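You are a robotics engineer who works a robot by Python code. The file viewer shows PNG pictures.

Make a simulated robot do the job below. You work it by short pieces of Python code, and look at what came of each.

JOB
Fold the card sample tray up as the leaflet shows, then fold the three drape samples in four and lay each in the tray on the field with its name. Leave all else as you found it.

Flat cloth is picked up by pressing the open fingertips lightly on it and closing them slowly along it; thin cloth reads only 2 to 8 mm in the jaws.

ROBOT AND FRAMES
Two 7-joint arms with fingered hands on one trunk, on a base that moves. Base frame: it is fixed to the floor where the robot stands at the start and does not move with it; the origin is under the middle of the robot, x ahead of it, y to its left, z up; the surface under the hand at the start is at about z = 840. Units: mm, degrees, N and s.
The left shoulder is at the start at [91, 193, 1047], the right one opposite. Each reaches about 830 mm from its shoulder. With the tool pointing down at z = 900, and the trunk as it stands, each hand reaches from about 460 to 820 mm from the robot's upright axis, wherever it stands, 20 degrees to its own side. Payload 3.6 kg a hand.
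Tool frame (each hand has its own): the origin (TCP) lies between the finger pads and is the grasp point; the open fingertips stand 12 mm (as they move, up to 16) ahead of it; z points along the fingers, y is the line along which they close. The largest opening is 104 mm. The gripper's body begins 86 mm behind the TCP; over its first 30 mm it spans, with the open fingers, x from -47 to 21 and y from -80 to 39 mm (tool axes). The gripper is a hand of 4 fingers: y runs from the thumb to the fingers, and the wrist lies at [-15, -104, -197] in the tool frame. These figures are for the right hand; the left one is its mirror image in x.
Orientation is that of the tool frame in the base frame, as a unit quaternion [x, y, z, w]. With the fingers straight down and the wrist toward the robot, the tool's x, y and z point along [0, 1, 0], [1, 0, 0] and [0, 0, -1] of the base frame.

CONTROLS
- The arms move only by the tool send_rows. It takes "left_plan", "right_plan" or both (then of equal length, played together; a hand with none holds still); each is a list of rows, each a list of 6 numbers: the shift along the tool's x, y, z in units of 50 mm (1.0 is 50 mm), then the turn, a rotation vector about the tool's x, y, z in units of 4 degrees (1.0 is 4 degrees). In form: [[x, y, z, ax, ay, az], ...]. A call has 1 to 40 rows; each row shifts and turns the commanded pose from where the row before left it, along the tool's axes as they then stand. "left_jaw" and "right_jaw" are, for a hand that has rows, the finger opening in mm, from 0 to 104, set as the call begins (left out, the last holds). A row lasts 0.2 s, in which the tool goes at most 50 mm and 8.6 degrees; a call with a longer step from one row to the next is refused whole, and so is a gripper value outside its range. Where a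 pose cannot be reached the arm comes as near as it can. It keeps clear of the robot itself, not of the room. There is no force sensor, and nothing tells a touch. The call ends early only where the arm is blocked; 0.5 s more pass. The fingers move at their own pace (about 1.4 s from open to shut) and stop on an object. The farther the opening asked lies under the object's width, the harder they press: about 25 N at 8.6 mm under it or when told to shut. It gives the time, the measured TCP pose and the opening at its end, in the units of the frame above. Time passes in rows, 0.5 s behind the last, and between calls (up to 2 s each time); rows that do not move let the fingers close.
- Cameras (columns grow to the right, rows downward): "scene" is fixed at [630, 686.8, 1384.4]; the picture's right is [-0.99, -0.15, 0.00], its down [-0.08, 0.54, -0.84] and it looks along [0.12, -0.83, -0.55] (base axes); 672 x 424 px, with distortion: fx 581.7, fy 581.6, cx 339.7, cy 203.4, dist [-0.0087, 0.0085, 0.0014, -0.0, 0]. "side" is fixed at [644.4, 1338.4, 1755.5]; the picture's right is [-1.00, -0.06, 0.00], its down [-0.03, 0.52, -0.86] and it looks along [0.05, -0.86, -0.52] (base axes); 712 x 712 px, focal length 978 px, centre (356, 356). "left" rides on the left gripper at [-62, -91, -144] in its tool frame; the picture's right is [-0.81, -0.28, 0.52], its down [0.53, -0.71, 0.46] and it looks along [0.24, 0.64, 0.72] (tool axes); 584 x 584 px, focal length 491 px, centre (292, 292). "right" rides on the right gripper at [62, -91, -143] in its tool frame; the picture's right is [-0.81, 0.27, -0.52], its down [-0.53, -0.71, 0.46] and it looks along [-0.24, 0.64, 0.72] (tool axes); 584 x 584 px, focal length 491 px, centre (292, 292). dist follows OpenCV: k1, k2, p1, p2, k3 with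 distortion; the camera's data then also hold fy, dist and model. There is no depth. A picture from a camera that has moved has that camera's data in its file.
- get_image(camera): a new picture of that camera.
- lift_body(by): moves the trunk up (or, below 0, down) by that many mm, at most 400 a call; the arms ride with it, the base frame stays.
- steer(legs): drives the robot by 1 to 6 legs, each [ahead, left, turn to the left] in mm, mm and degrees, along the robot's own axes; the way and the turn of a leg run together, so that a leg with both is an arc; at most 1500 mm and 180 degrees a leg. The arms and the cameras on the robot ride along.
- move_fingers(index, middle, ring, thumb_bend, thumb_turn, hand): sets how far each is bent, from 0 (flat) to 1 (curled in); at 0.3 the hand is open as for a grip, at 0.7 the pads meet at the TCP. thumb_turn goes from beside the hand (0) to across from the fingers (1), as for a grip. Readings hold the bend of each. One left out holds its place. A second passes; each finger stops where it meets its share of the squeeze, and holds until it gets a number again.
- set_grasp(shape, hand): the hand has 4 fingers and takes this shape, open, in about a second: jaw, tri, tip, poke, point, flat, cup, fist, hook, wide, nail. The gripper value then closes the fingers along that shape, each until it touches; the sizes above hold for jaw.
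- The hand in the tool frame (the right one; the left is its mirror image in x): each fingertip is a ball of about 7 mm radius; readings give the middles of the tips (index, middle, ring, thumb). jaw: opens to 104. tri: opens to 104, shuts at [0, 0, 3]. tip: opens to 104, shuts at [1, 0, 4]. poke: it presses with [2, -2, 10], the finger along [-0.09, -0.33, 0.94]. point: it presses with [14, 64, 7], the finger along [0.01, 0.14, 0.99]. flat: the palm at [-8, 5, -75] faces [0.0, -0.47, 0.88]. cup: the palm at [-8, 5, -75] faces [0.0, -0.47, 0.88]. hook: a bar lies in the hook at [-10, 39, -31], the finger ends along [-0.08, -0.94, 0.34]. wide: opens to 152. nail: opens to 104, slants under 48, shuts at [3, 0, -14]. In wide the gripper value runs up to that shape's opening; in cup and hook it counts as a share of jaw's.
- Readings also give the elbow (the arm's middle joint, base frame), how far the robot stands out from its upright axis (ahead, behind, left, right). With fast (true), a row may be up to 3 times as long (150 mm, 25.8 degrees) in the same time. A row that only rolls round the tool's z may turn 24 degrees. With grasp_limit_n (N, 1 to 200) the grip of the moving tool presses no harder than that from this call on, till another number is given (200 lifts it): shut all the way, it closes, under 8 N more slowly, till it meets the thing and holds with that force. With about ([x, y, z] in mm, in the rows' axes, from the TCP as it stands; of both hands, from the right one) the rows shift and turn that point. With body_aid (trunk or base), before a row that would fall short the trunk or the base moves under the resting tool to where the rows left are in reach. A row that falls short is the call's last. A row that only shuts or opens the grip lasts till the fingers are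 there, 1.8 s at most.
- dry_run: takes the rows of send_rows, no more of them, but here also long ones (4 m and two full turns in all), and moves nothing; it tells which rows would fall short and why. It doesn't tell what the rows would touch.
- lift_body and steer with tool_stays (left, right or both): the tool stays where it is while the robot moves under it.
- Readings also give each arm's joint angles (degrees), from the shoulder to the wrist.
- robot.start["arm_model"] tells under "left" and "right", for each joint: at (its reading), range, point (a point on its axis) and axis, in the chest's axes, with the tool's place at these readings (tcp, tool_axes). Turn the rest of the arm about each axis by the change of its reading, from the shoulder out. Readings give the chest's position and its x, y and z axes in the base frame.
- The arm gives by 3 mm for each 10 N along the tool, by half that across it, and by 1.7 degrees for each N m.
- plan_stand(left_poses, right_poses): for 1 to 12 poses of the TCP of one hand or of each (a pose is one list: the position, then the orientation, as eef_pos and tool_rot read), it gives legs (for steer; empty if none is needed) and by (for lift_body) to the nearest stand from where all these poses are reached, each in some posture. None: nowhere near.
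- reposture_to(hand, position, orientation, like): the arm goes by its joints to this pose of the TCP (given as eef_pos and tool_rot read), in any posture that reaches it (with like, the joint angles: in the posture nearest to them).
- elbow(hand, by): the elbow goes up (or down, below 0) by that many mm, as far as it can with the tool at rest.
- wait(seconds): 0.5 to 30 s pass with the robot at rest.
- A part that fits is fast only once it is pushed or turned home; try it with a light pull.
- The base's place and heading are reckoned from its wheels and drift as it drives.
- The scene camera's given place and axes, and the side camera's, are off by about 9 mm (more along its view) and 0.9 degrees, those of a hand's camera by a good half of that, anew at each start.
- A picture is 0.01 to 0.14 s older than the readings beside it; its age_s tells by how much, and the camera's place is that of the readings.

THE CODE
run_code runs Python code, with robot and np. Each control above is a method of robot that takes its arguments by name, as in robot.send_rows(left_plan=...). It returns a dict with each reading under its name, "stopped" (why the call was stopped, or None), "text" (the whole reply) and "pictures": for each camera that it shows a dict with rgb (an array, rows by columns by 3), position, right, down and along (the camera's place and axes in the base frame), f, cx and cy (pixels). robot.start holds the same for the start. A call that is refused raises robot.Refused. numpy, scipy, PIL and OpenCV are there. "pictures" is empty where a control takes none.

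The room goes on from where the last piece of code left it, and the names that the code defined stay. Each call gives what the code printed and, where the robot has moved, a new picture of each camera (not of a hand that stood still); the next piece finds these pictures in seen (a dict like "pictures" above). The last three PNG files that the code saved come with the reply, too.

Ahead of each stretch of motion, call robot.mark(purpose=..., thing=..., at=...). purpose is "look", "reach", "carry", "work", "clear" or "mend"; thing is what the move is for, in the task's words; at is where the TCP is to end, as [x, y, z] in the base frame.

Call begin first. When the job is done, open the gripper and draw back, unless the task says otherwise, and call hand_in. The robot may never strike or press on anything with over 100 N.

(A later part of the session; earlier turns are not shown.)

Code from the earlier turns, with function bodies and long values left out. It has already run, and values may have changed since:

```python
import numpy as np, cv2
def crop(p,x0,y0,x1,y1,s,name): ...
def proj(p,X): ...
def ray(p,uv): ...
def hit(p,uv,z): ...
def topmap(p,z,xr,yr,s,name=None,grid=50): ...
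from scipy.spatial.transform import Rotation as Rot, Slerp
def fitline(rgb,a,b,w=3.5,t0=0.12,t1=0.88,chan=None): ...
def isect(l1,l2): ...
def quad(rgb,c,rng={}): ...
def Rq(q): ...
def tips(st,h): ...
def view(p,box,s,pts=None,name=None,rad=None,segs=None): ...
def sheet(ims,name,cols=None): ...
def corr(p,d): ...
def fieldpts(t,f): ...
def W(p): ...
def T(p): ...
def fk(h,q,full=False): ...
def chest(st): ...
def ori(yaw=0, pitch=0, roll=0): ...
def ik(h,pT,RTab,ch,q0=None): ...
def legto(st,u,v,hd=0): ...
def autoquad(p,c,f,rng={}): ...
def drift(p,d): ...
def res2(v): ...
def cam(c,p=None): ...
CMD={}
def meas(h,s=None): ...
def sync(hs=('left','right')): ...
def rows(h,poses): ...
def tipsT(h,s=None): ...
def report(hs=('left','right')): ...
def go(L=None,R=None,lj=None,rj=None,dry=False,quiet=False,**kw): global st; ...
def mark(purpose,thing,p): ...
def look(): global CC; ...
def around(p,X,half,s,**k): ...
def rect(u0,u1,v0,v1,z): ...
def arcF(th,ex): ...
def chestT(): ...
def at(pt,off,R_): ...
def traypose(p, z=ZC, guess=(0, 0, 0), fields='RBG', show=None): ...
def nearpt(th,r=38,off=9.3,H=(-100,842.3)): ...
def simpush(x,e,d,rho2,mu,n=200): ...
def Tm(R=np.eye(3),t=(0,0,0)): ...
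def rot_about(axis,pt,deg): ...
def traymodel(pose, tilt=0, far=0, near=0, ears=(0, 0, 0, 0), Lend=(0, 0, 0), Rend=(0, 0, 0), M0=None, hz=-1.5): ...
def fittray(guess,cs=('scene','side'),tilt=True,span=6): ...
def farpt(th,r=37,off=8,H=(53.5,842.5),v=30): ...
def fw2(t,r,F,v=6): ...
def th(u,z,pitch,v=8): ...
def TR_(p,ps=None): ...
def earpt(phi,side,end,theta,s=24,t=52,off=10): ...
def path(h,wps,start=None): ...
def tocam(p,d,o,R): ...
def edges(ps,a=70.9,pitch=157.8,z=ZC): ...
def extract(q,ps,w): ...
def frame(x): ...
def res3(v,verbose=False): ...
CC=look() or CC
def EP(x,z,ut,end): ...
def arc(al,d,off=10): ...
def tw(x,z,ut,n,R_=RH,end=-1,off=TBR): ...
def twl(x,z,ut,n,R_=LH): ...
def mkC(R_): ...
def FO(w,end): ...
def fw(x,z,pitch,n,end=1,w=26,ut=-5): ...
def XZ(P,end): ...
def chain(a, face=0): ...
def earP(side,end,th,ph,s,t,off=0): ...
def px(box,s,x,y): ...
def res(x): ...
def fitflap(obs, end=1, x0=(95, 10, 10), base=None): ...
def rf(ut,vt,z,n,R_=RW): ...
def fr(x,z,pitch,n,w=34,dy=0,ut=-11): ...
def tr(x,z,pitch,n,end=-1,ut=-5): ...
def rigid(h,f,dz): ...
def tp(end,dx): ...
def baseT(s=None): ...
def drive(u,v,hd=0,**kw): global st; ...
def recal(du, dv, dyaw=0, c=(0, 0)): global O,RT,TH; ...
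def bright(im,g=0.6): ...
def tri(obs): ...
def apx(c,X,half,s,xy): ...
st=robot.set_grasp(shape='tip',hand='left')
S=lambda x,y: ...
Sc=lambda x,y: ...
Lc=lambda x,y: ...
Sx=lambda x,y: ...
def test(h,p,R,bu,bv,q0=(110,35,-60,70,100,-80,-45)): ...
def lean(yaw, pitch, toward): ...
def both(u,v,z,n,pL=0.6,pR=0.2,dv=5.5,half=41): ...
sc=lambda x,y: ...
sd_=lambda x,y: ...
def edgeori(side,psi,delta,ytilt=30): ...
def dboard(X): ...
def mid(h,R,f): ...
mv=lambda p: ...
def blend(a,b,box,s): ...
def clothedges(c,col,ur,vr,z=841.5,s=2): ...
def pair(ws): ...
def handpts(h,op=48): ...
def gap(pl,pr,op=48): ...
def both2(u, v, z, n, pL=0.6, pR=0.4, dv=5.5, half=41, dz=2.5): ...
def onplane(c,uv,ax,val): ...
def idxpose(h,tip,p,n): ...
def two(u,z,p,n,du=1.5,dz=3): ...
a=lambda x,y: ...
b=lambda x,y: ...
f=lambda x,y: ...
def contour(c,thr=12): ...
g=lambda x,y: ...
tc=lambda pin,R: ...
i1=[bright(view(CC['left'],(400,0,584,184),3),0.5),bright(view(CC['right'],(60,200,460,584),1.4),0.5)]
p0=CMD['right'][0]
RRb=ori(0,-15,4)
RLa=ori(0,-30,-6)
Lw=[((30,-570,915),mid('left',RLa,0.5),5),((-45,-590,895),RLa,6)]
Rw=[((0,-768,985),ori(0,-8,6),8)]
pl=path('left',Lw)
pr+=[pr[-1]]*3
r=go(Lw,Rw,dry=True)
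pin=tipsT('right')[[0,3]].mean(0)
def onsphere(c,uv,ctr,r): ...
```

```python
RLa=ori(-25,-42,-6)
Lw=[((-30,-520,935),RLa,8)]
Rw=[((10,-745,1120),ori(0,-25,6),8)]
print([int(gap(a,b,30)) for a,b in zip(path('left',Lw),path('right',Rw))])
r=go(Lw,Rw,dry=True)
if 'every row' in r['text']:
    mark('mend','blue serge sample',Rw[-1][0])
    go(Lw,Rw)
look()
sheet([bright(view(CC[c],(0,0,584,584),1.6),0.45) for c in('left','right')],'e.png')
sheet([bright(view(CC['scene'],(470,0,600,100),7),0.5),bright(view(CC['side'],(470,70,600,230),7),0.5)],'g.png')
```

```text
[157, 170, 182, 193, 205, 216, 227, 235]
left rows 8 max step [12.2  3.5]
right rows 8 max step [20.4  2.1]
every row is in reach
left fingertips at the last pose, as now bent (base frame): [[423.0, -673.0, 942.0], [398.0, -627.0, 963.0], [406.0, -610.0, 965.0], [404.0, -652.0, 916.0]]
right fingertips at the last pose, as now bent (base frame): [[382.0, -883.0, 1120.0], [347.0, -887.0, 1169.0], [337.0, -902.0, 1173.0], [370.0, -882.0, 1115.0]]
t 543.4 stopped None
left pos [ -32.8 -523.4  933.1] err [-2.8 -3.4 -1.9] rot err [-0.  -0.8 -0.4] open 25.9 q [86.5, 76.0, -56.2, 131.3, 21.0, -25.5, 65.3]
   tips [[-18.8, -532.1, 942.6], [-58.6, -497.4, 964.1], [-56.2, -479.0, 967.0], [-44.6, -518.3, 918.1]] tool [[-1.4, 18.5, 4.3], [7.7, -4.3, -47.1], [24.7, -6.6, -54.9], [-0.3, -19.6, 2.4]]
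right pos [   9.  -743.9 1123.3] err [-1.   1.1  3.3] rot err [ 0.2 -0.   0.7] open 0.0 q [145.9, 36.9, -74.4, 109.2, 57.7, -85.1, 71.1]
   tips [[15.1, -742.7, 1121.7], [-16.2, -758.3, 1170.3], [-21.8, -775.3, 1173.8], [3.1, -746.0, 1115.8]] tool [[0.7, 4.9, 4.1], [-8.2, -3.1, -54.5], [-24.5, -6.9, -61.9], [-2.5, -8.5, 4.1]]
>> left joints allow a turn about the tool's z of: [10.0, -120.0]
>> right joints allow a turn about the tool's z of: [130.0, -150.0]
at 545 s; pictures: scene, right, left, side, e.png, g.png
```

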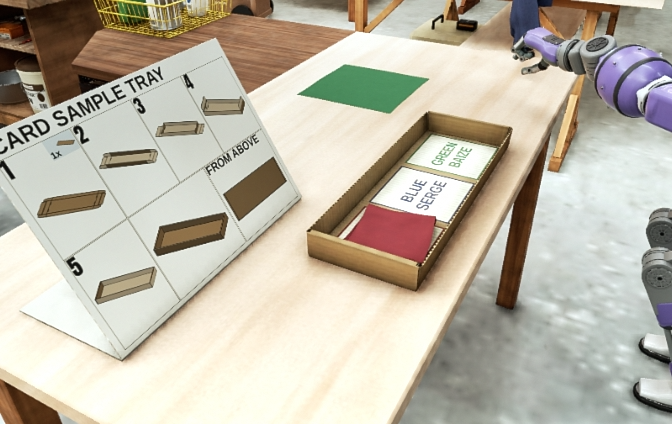

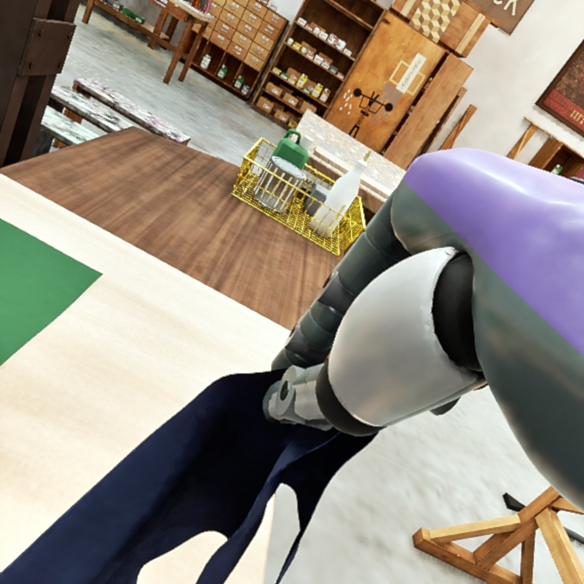

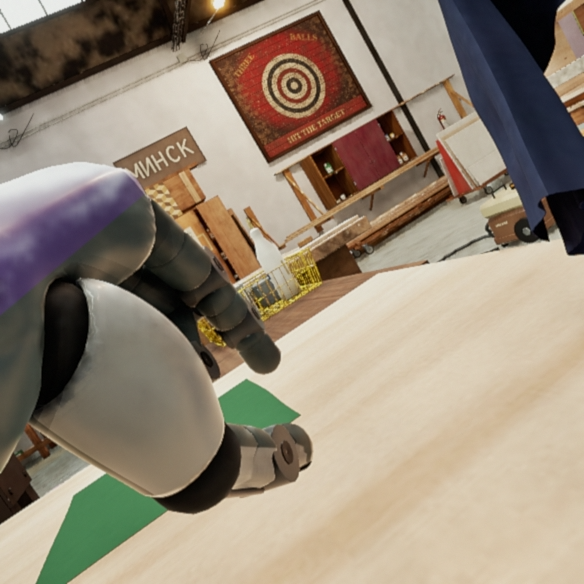

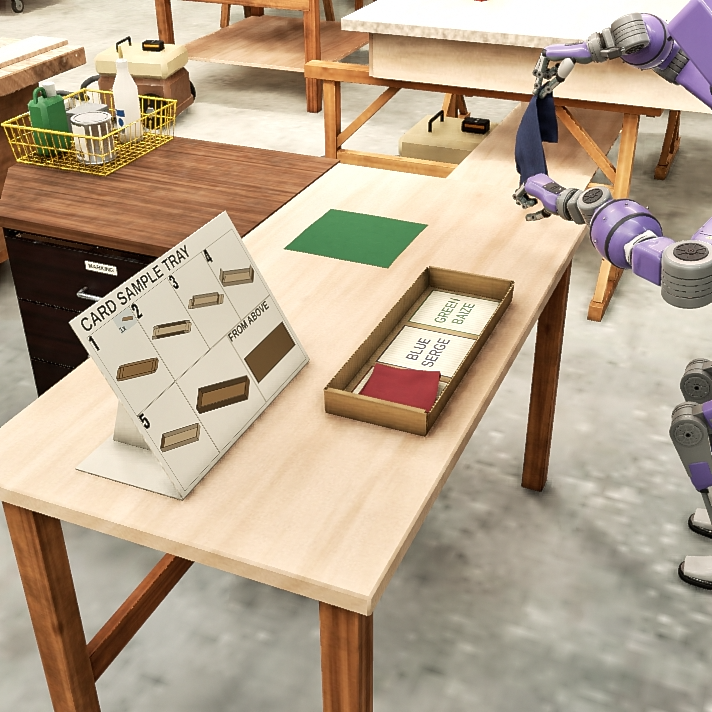

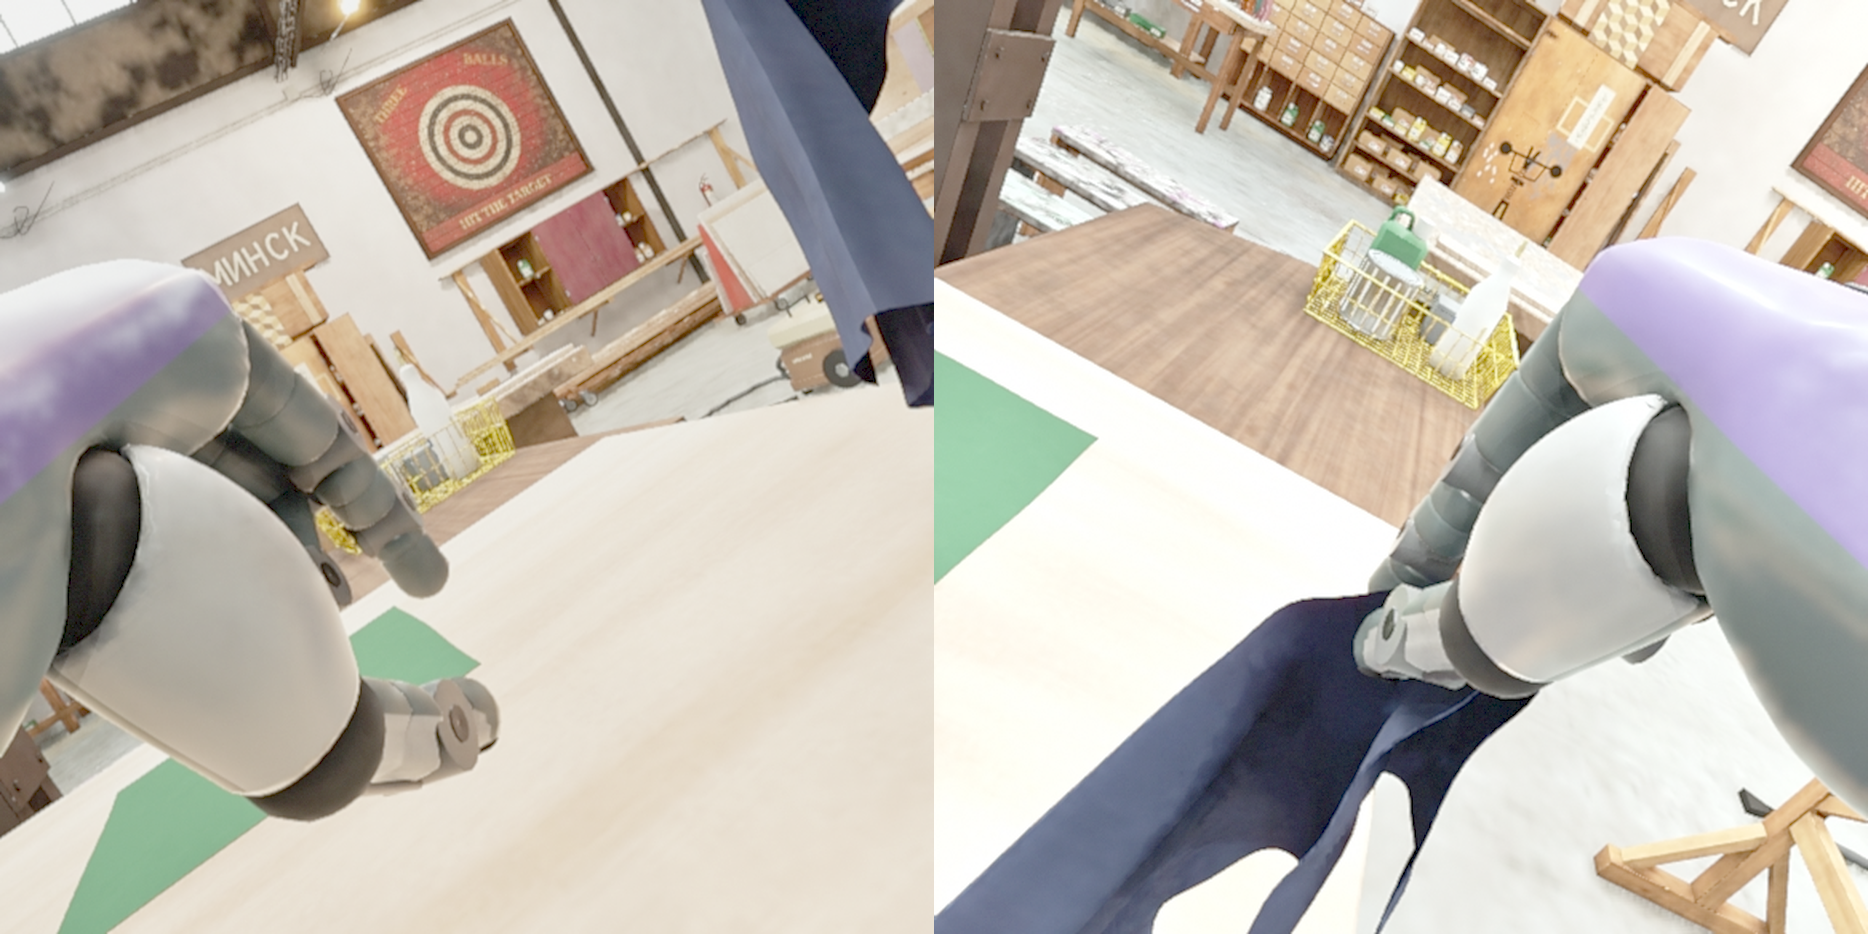

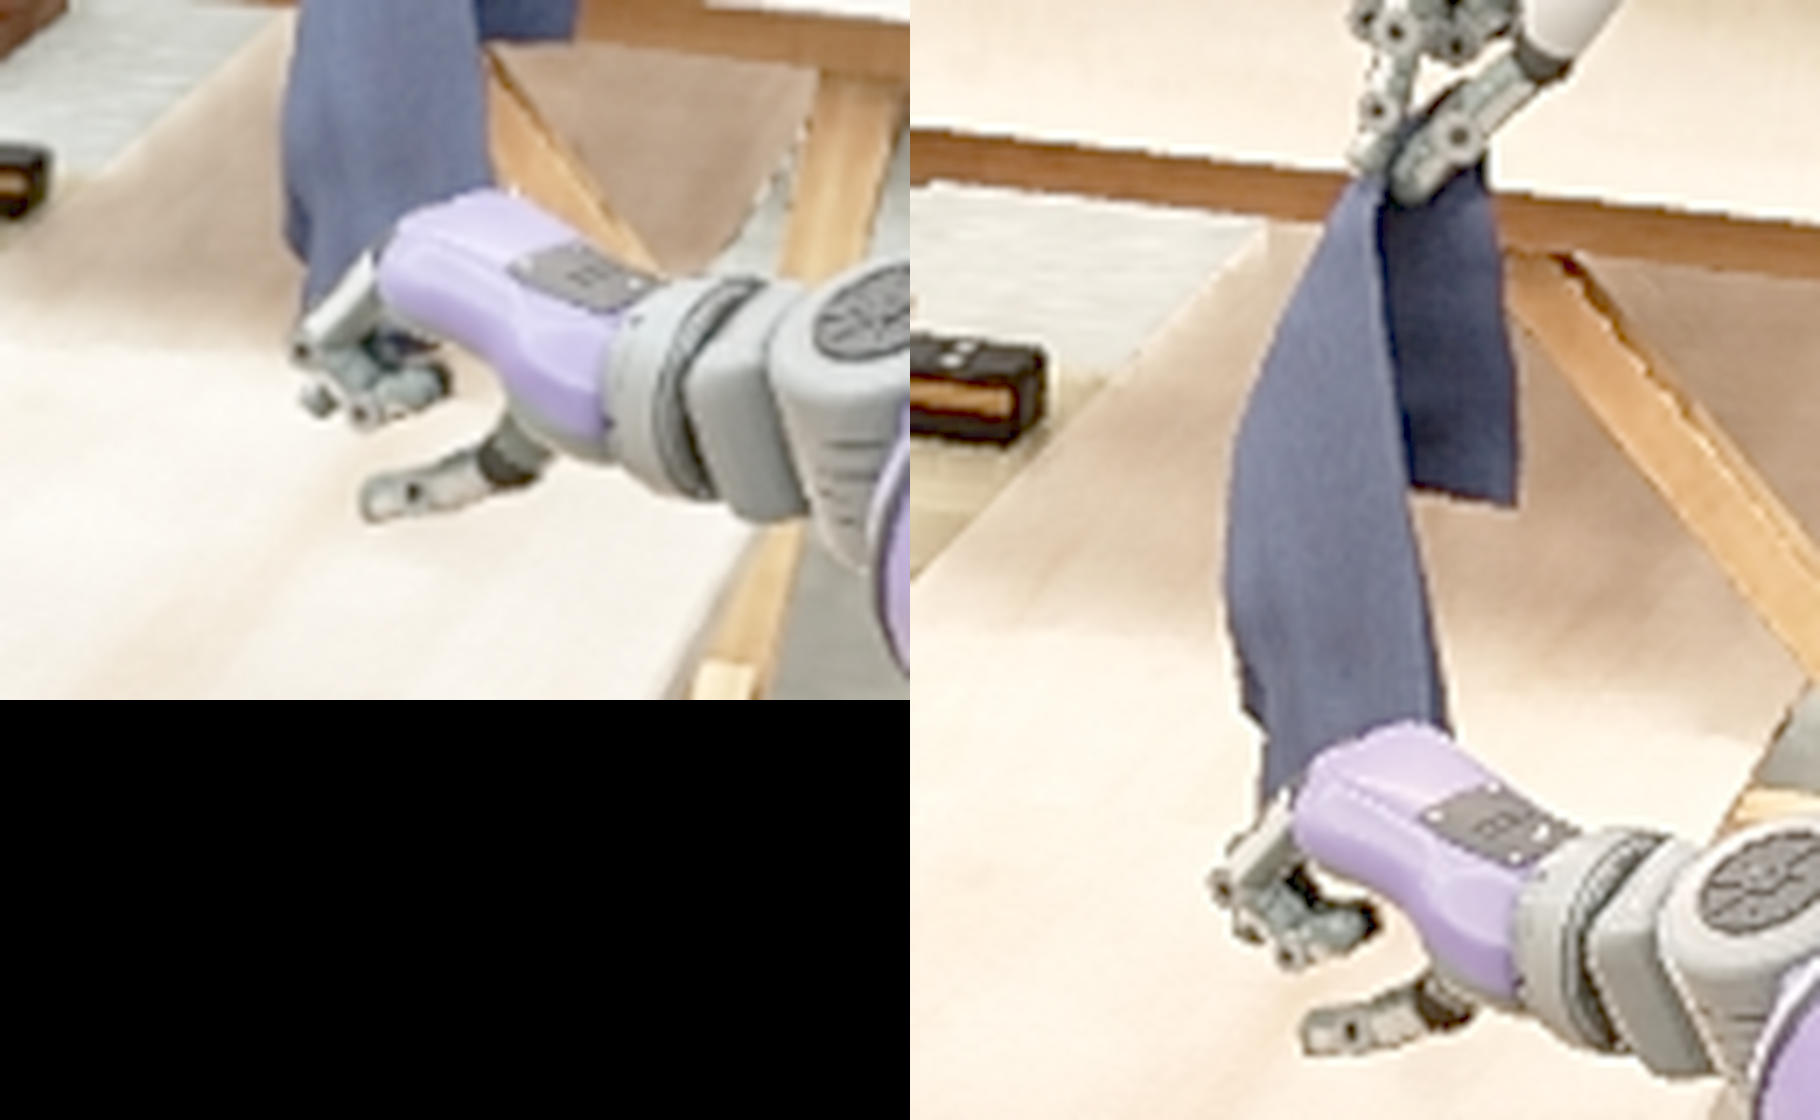

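```python
a=lambda x,y:(x/7+470-.5,y/7-.5); b=lambda x,y:((x-910)/7+470-.5,y/7+70-.5)
print('corner',tri([('scene',a(576,40)),('side',b(1517,506))]))
# corner on the side ray, tested against the right camera's edge-on strip
for vv in(-770,-780,-790,-800,-810,-820):
    out=[]
    for q in((1517,506),(1516,380),(1495,200),(1412,487)):
        X=onplane('side',b(*q),1,vv); out.append((X.round().tolist(),proj(CC['right'],X[None])[0].round().tolist(),proj(CC['left'],X[None])[0].round().tolist()))
    print(vv,*out,sep='\n   ')
sheet([bright(view(CC['right'],(100,380,400,584),3),0.35),bright(view(CC['left'],(424,0,584,270),3),0.35)],'e.png')
```

```text
corner (array([ -47.4, -727.5, 1018.2]), [0.6, 0.6])
-770
   ([-38.0, -770.0, 1004.0], [194.0, 686.0], [625.0, -39.0])
   ([-33.0, -770.0, 1046.0], [244.0, 622.0], [577.0, -115.0])
   ([-20.0, -770.0, 1104.0], [329.0, 500.0], [500.0, -207.0])
   ([-2.0, -770.0, 1006.0], [216.0, 595.0], [562.0, 4.0])
-780
   ([-35.0, -780.0, 1001.0], [214.0, 693.0], [638.0, -37.0])
   ([-31.0, -780.0, 1043.0], [265.0, 631.0], [590.0, -112.0])
   ([-18.0, -780.0, 1101.0], [349.0, 512.0], [514.0, -202.0])
   ([-0.0, -780.0, 1003.0], [233.0, 602.0], [574.0, 5.0])
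-790
   ([-33.0, -790.0, 998.0], [233.0, 700.0], [650.0, -34.0])
   ([-29.0, -790.0, 1040.0], [285.0, 639.0], [603.0, -108.0])
   ([-16.0, -790.0, 1098.0], [368.0, 523.0], [528.0, -197.0])
   ([2.0, -790.0, 1000.0], [249.0, 609.0], [585.0, 6.0])
-800
   ([-31.0, -800.0, 994.0], [251.0, 706.0], [661.0, -32.0])
   ([-27.0, -800.0, 1036.0], [303.0, 647.0], [615.0, -105.0])
   ([-14.0, -800.0, 1095.0], [386.0, 534.0], [541.0, -192.0])
   ([4.0, -800.0, 996.0], [265.0, 616.0], [596.0, 8.0])
-810
   ([-29.0, -810.0, 991.0], [269.0, 711.0], [672.0, -30.0])
   ([-25.0, -810.0, 1033.0], [321.0, 654.0], [626.0, -101.0])
   ([-12.0, -810.0, 1092.0], [403.0, 544.0], [553.0, -187.0])
   ([6.0, -810.0, 993.0], [280.0, 623.0], [606.0, 9.0])
-820
   ([-27.0, -820.0, 987.0], [286.0, 717.0], [682.0, -28.0])
   ([-23.0, -820.0, 1030.0], [338.0, 661.0], [638.0, -98.0])
   ([-10.0, -820.0, 1089.0], [419.0, 554.0], [566.0, -183.0])
   ([9.0, -820.0, 989.0], [294.0, 629.0], [617.0, 10.0])
at 545 s; pictures: e.png
```

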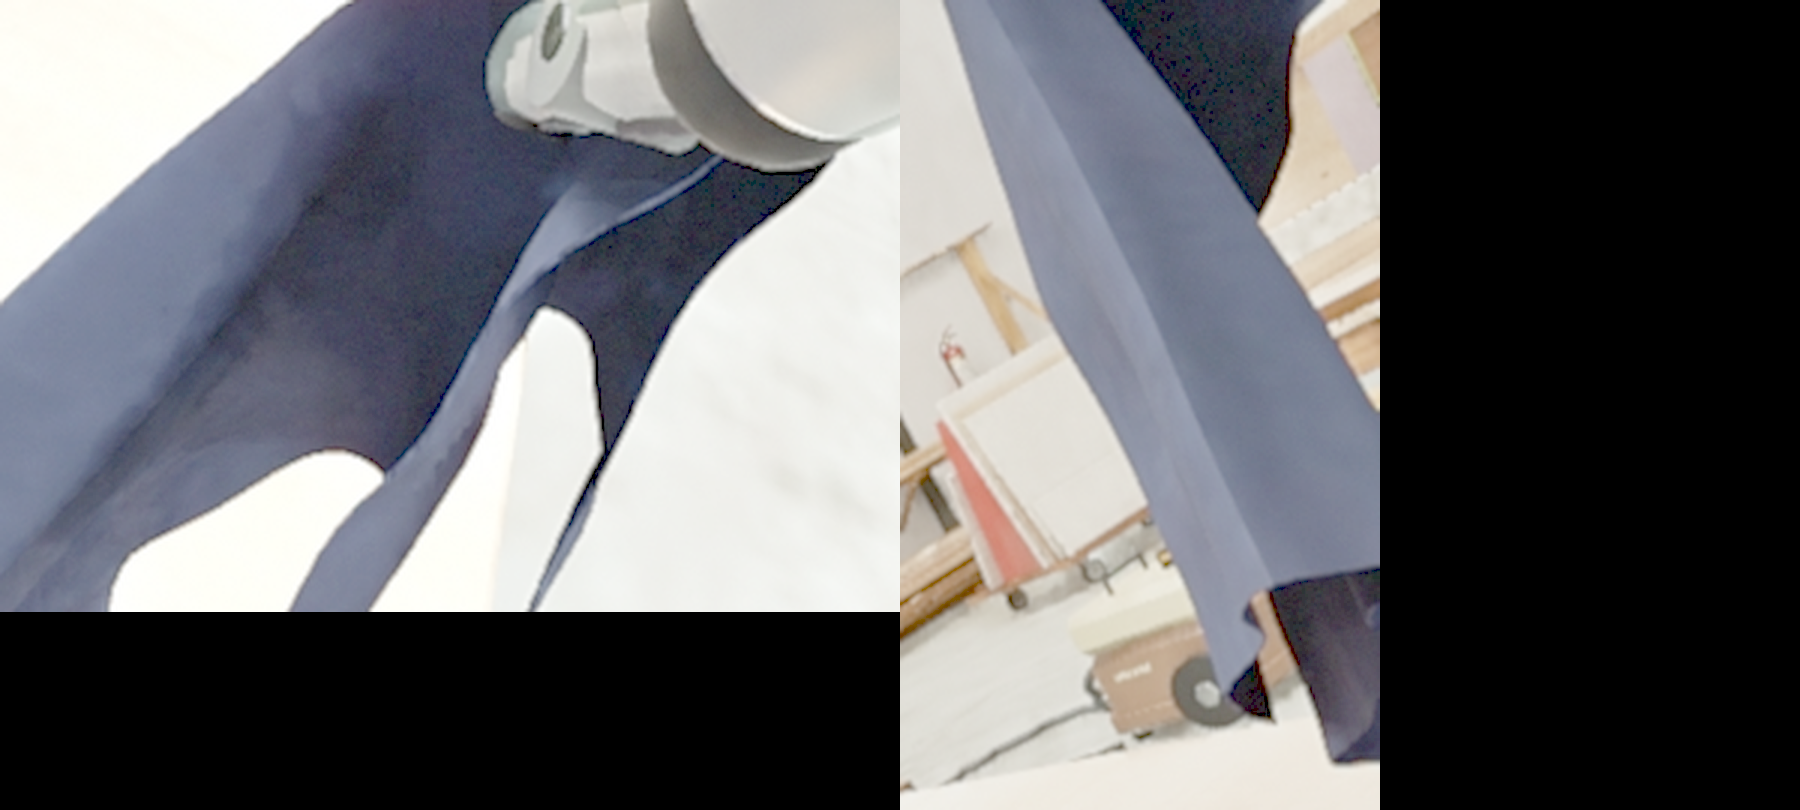

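```python
RLg=lean(-85,0,-62)
print(np.degrees(Rot.from_matrix(RLg@CMD['left'][1].T).magnitude()))
Lw=[((-35,-600,985),mid('left',RLg,0.5),6),((-36,-692,1040),RLg,7)]
Rw=[((70,-700,1120),ori(0,-25,6),9)]
pl=path('left',Lw); pr=path('right',Rw); pr+=[pr[-1]]*4
print([int(gap(a_,b_,30)) for a_,b_ in zip(pl,pr)])
r=go(Lw,Rw,dry=True)
print(test('left',(-36,-692,1040),RLg,-581,-680,st['left_joint angles']),test('left',(24,-700,1020),RLg,-581,-680,st['left_joint angles']))
```

```text
76.5179250532261
[218, 197, 176, 156, 138, 119, 99, 82, 70, 62, 58, 59, 62]
left rows 13 max step [17.7  6.4]
right rows 13 max step [10.  0.]
every row is in reach
left fingertips at the last pose, as now bent (base frame): [[343.0, -838.0, 1036.0], [312.0, -801.0, 1066.0], [314.0, -797.0, 1084.0], [355.0, -801.0, 1034.0]]
right fingertips at the last pose, as now bent (base frame): [[454.0, -861.0, 1120.0], [419.0, -864.0, 1169.0], [408.0, -879.0, 1173.0], [442.0, -859.0, 1115.0]]
([115, 36, -59, 129, 44, -67, -17], 0.0, 15) ([109, 31, -58, 116, 43, -61, -27], 0.0, 28)
at 545 s; pictures: scene, side
```

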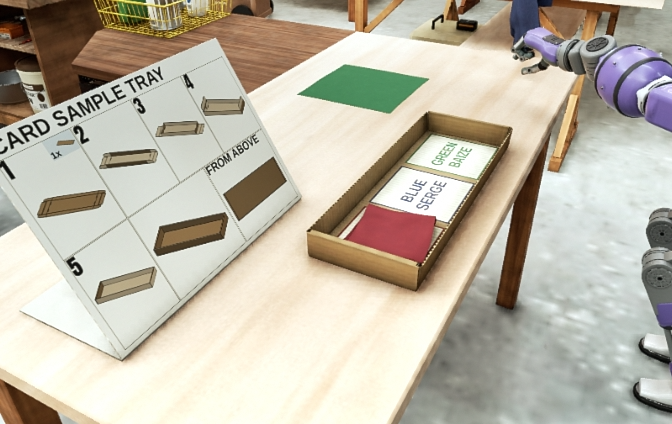

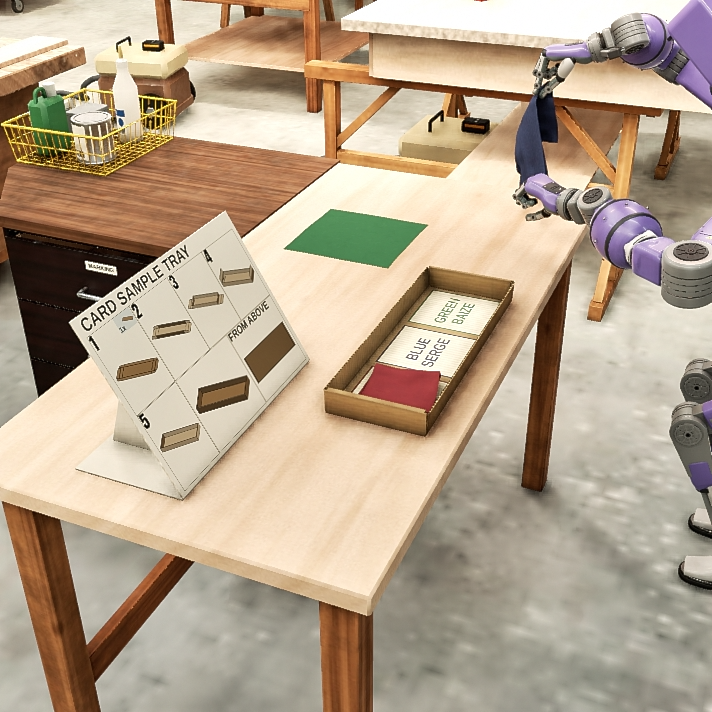

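```python
mark('mend','blue serge sample',Lw[-1][0])
go(Lw,Rw,lj=34)
look()
sheet([bright(view(CC[c],(0,0,584,584),1.6),0.45) for c in('left','right')],'e.png')
sheet([bright(view(CC['scene'],(450,0,580,100),7),0.5),bright(view(CC['side'],(450,70,580,230),7),0.5)],'g.png')
```

```text
t 548.5 stopped None
left pos [ -41.2 -694.2 1035.5] err [-5.2 -2.2 -4.5] rot err [ 0.  -0.6 -0.1] open 35.0 q [132.4, 41.1, -78.9, 129.9, 43.0, -57.0, -2.9]
   tips [[-36.5, -717.9, 1035.3], [-79.7, -689.2, 1063.7], [-78.9, -685.5, 1082.1], [-39.6, -671.0, 1031.6]] tool [[-0.1, 23.7, 4.3], [7.7, -4.3, -47.1], [24.7, -6.6, -54.9], [-0.7, -23.4, 3.2]]
right pos [  68.1 -698.5 1120.4] err [-1.9  1.5  0.4] rot err [ 0.2 -0.   0.7] open 0.0 q [143.9, 25.6, -76.2, 92.8, 53.3, -80.2, 67.3]
   tips [[74.2, -697.3, 1118.8], [42.9, -712.8, 1167.4], [37.3, -729.9, 1170.9], [62.2, -700.6, 1112.9]] tool [[0.7, 4.9, 4.1], [-8.2, -3.1, -54.5], [-24.5, -6.9, -61.9], [-2.5, -8.5, 4.1]]
>> left joints allow a turn about the tool's z of: [90.0, -160.0]
>> right joints allow a turn about the tool's z of: [100.0, -110.0]
at 549 s; pictures: scene, right, left, side, e.png, g.png
```

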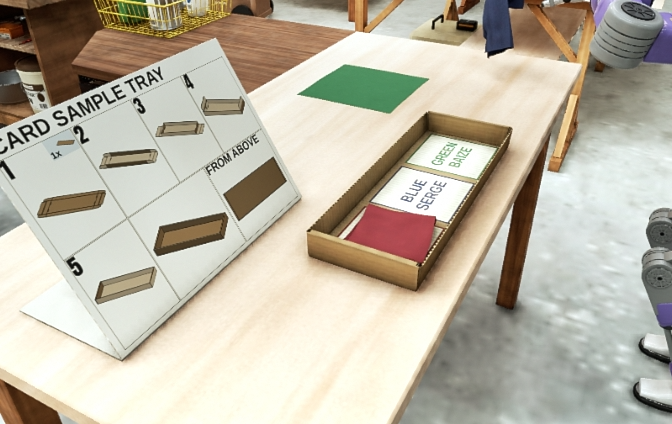

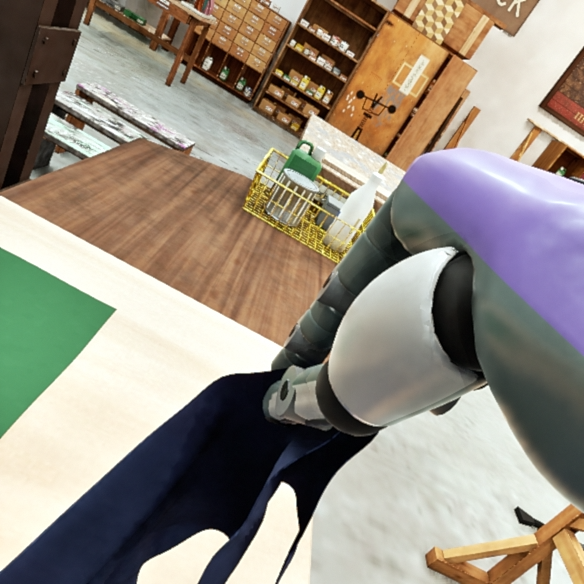

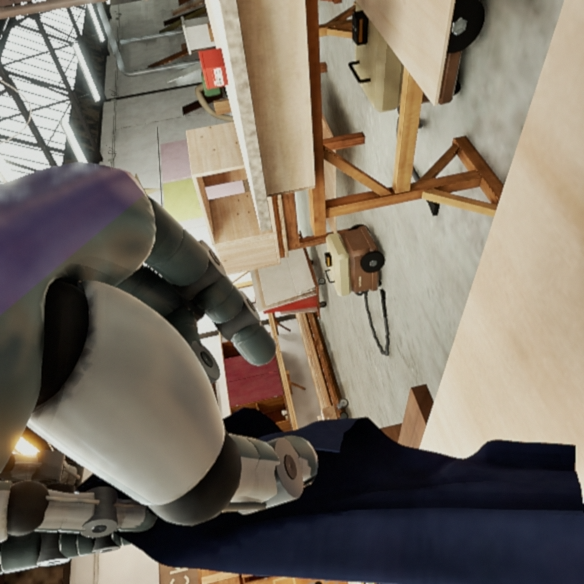

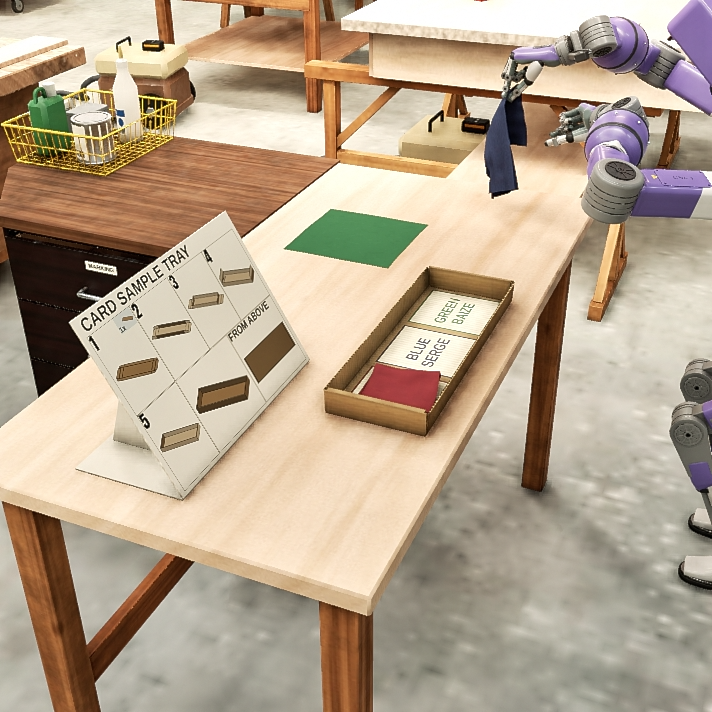

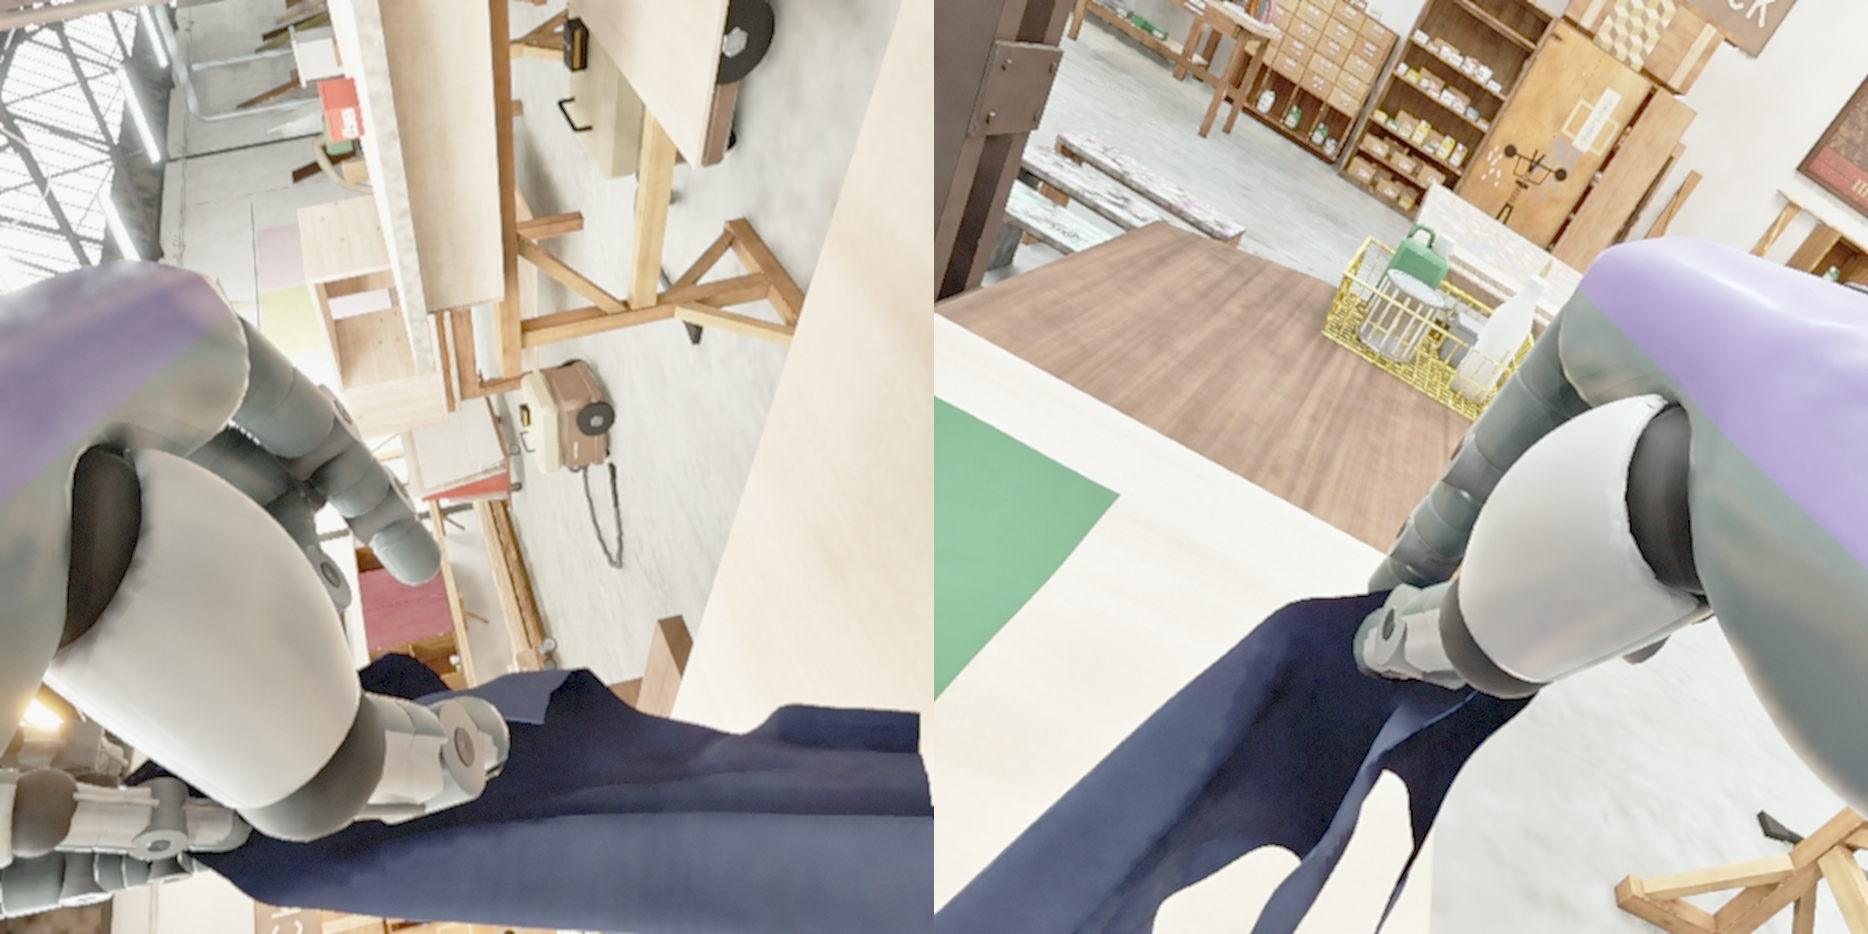

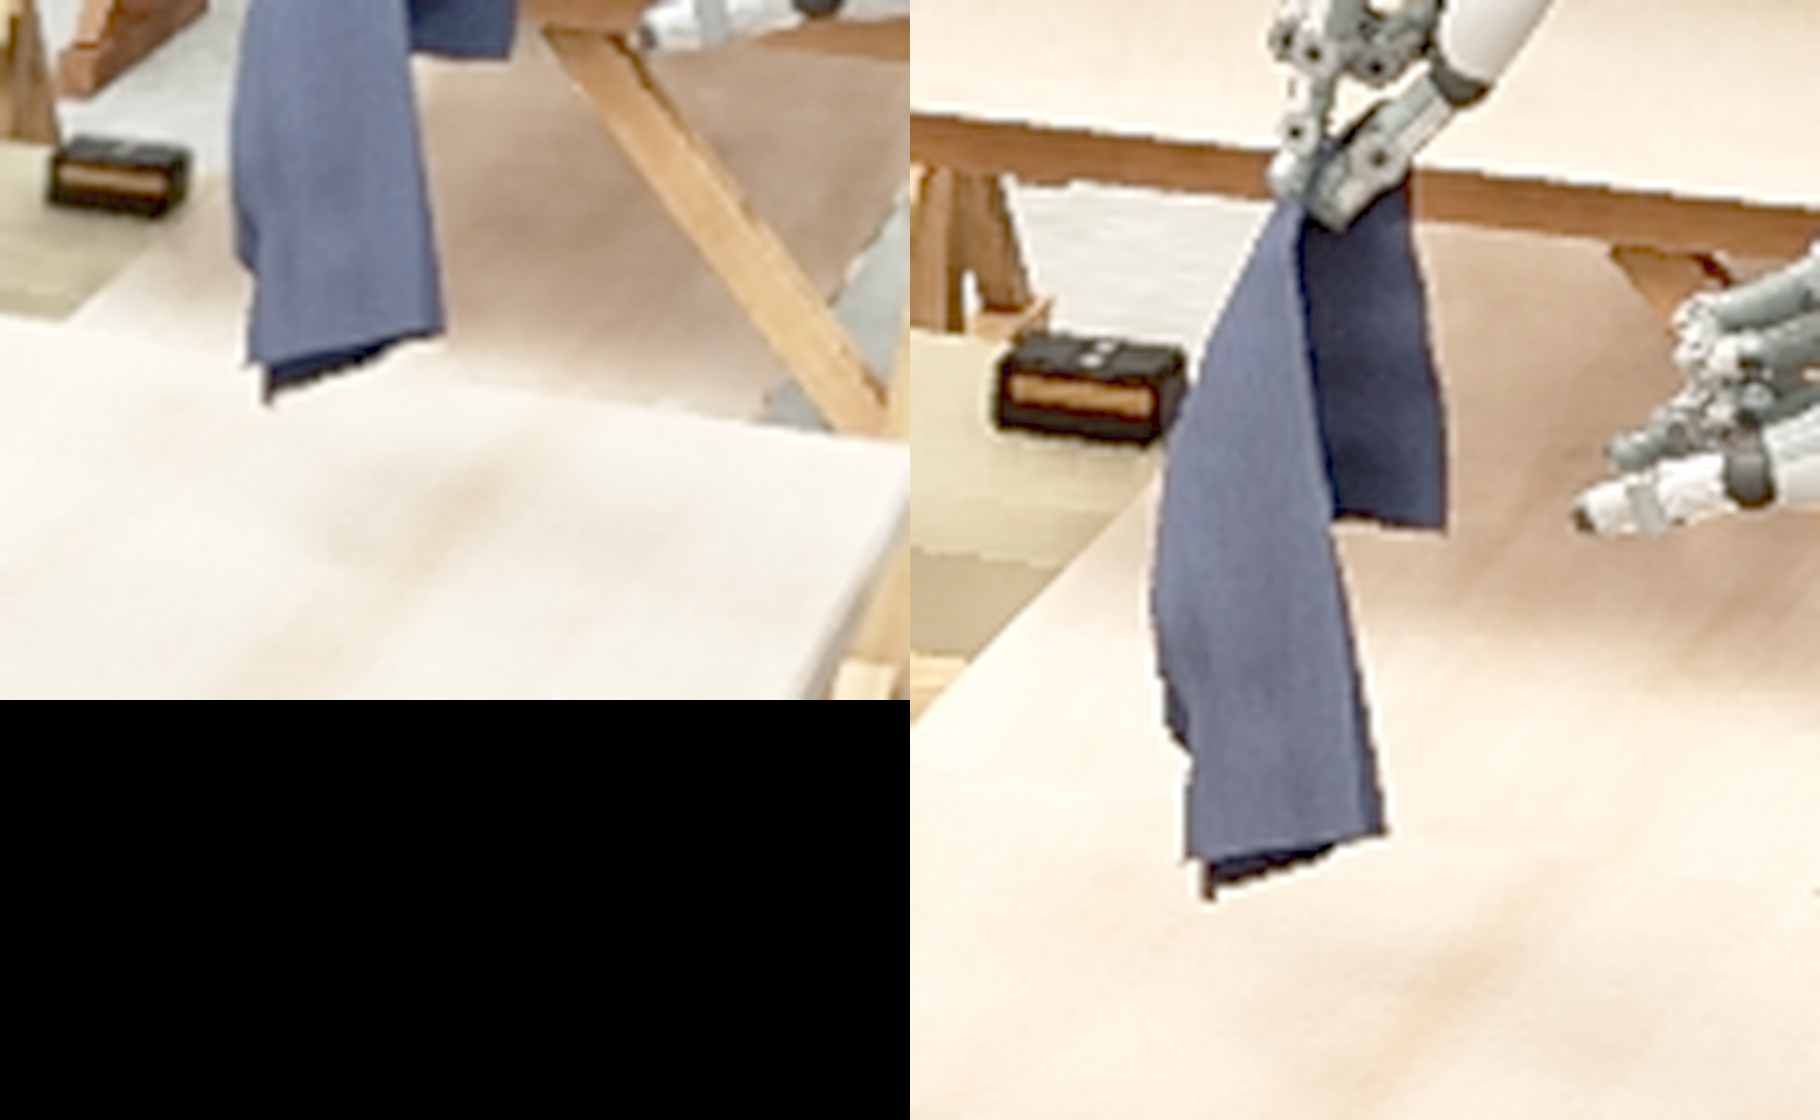

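```python
a=lambda x,y:(x/7+450-.5,y/7-.5); b=lambda x,y:((x-910)/7+450-.5,y/7+70-.5)
for q in((340.5,451),(354.5,419.5),(365,418)):
    print(q,tri([('scene',a(510,60)),('side',b(1447,533)),('left',q)]))
sheet([bright(view(CC['left'],(200,380,440,520),7),0.3)],'e.png')
```

```text
(340.5, 451) (array([  12.9, -688.9, 1012.4]), [0.1, 0.9, 4.5])
(354.5, 419.5) (array([  16.1, -703.8, 1005.8]), [1.2, 1.5, 13.1])
(365, 418) (array([  16.1, -704.1, 1004.1]), [1.9, 2.2, 20.1])
at 549 s; pictures: e.png
```

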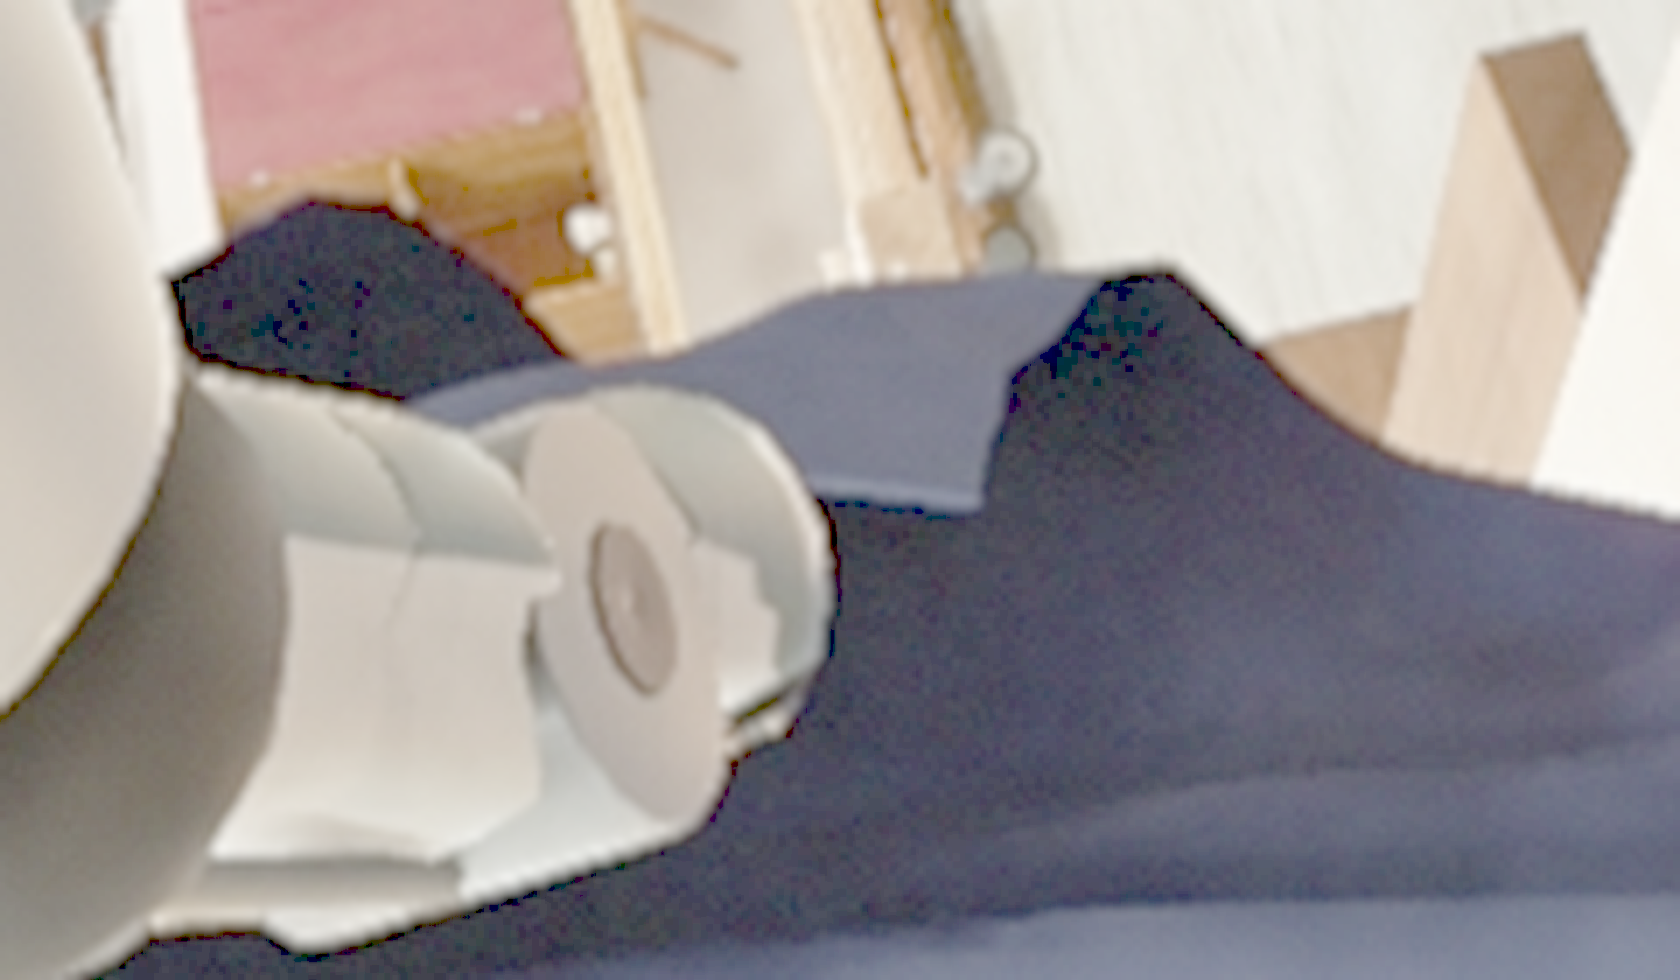

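```python
biasL=np.array([-4.5,-2.4,-4.2])
pL=np.array([22,-697,1023.])-RLg@np.array([-1.5,-3,3.5])-biasL
mark('mend','blue serge sample',pL)
go([(pL,RLg,6)],None)
look(); i0=bright(view(CC['left'],(150,300,450,550),3),0.35); i2=bright(view(CC['side'],(480,100,580,180),9),0.5)
go([(None,None,9)],None,lj=0,grasp_limit_n=4)
look()
sheet([i0,bright(view(CC['left'],(150,300,450,550),3),0.35),i2,bright(view(CC['side'],(480,100,580,180),9),0.5)],'e.png',2)
```

```text
t 550.2 stopped None
left pos [  19.7 -699.1 1028.5] err [-4.6 -1.7 -1.9] rot err [-0.2 -0.5 -0.2] open 35.0 q [129.9, 37.9, -81.2, 117.2, 43.2, -48.5, -9.6]
   tips [[24.3, -722.8, 1028.3], [-18.7, -693.9, 1056.7], [-17.9, -690.1, 1075.1], [21.3, -675.9, 1024.5]] tool [[-0.1, 23.7, 4.3], [7.7, -4.3, -47.1], [24.7, -6.6, -54.9], [-0.7, -23.4, 3.2]]
>> left joints allow a turn about the tool's z of: [40.0, -170.0]
t 553.5 stopped None
left pos [  19.6 -699.2 1028.6] err [-4.7 -1.7 -1.8] rot err [-0.2 -0.5 -0.2] open 0.1 q [129.9, 37.9, -81.1, 117.2, 43.2, -48.5, -9.5]
   tips [[21.1, -701.2, 1026.2], [-25.2, -695.1, 1061.0], [-25.2, -690.1, 1078.8], [22.2, -689.0, 1026.3]] tool [[-1.6, 1.9, 2.5], [8.4, -3.1, -54.7], [24.6, -6.6, -62.9], [0.1, -10.2, 3.3]]
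>> left joints allow a turn about the tool's z of: [40.0, -170.0]
at 554 s; pictures: scene, left, side, e.png
```

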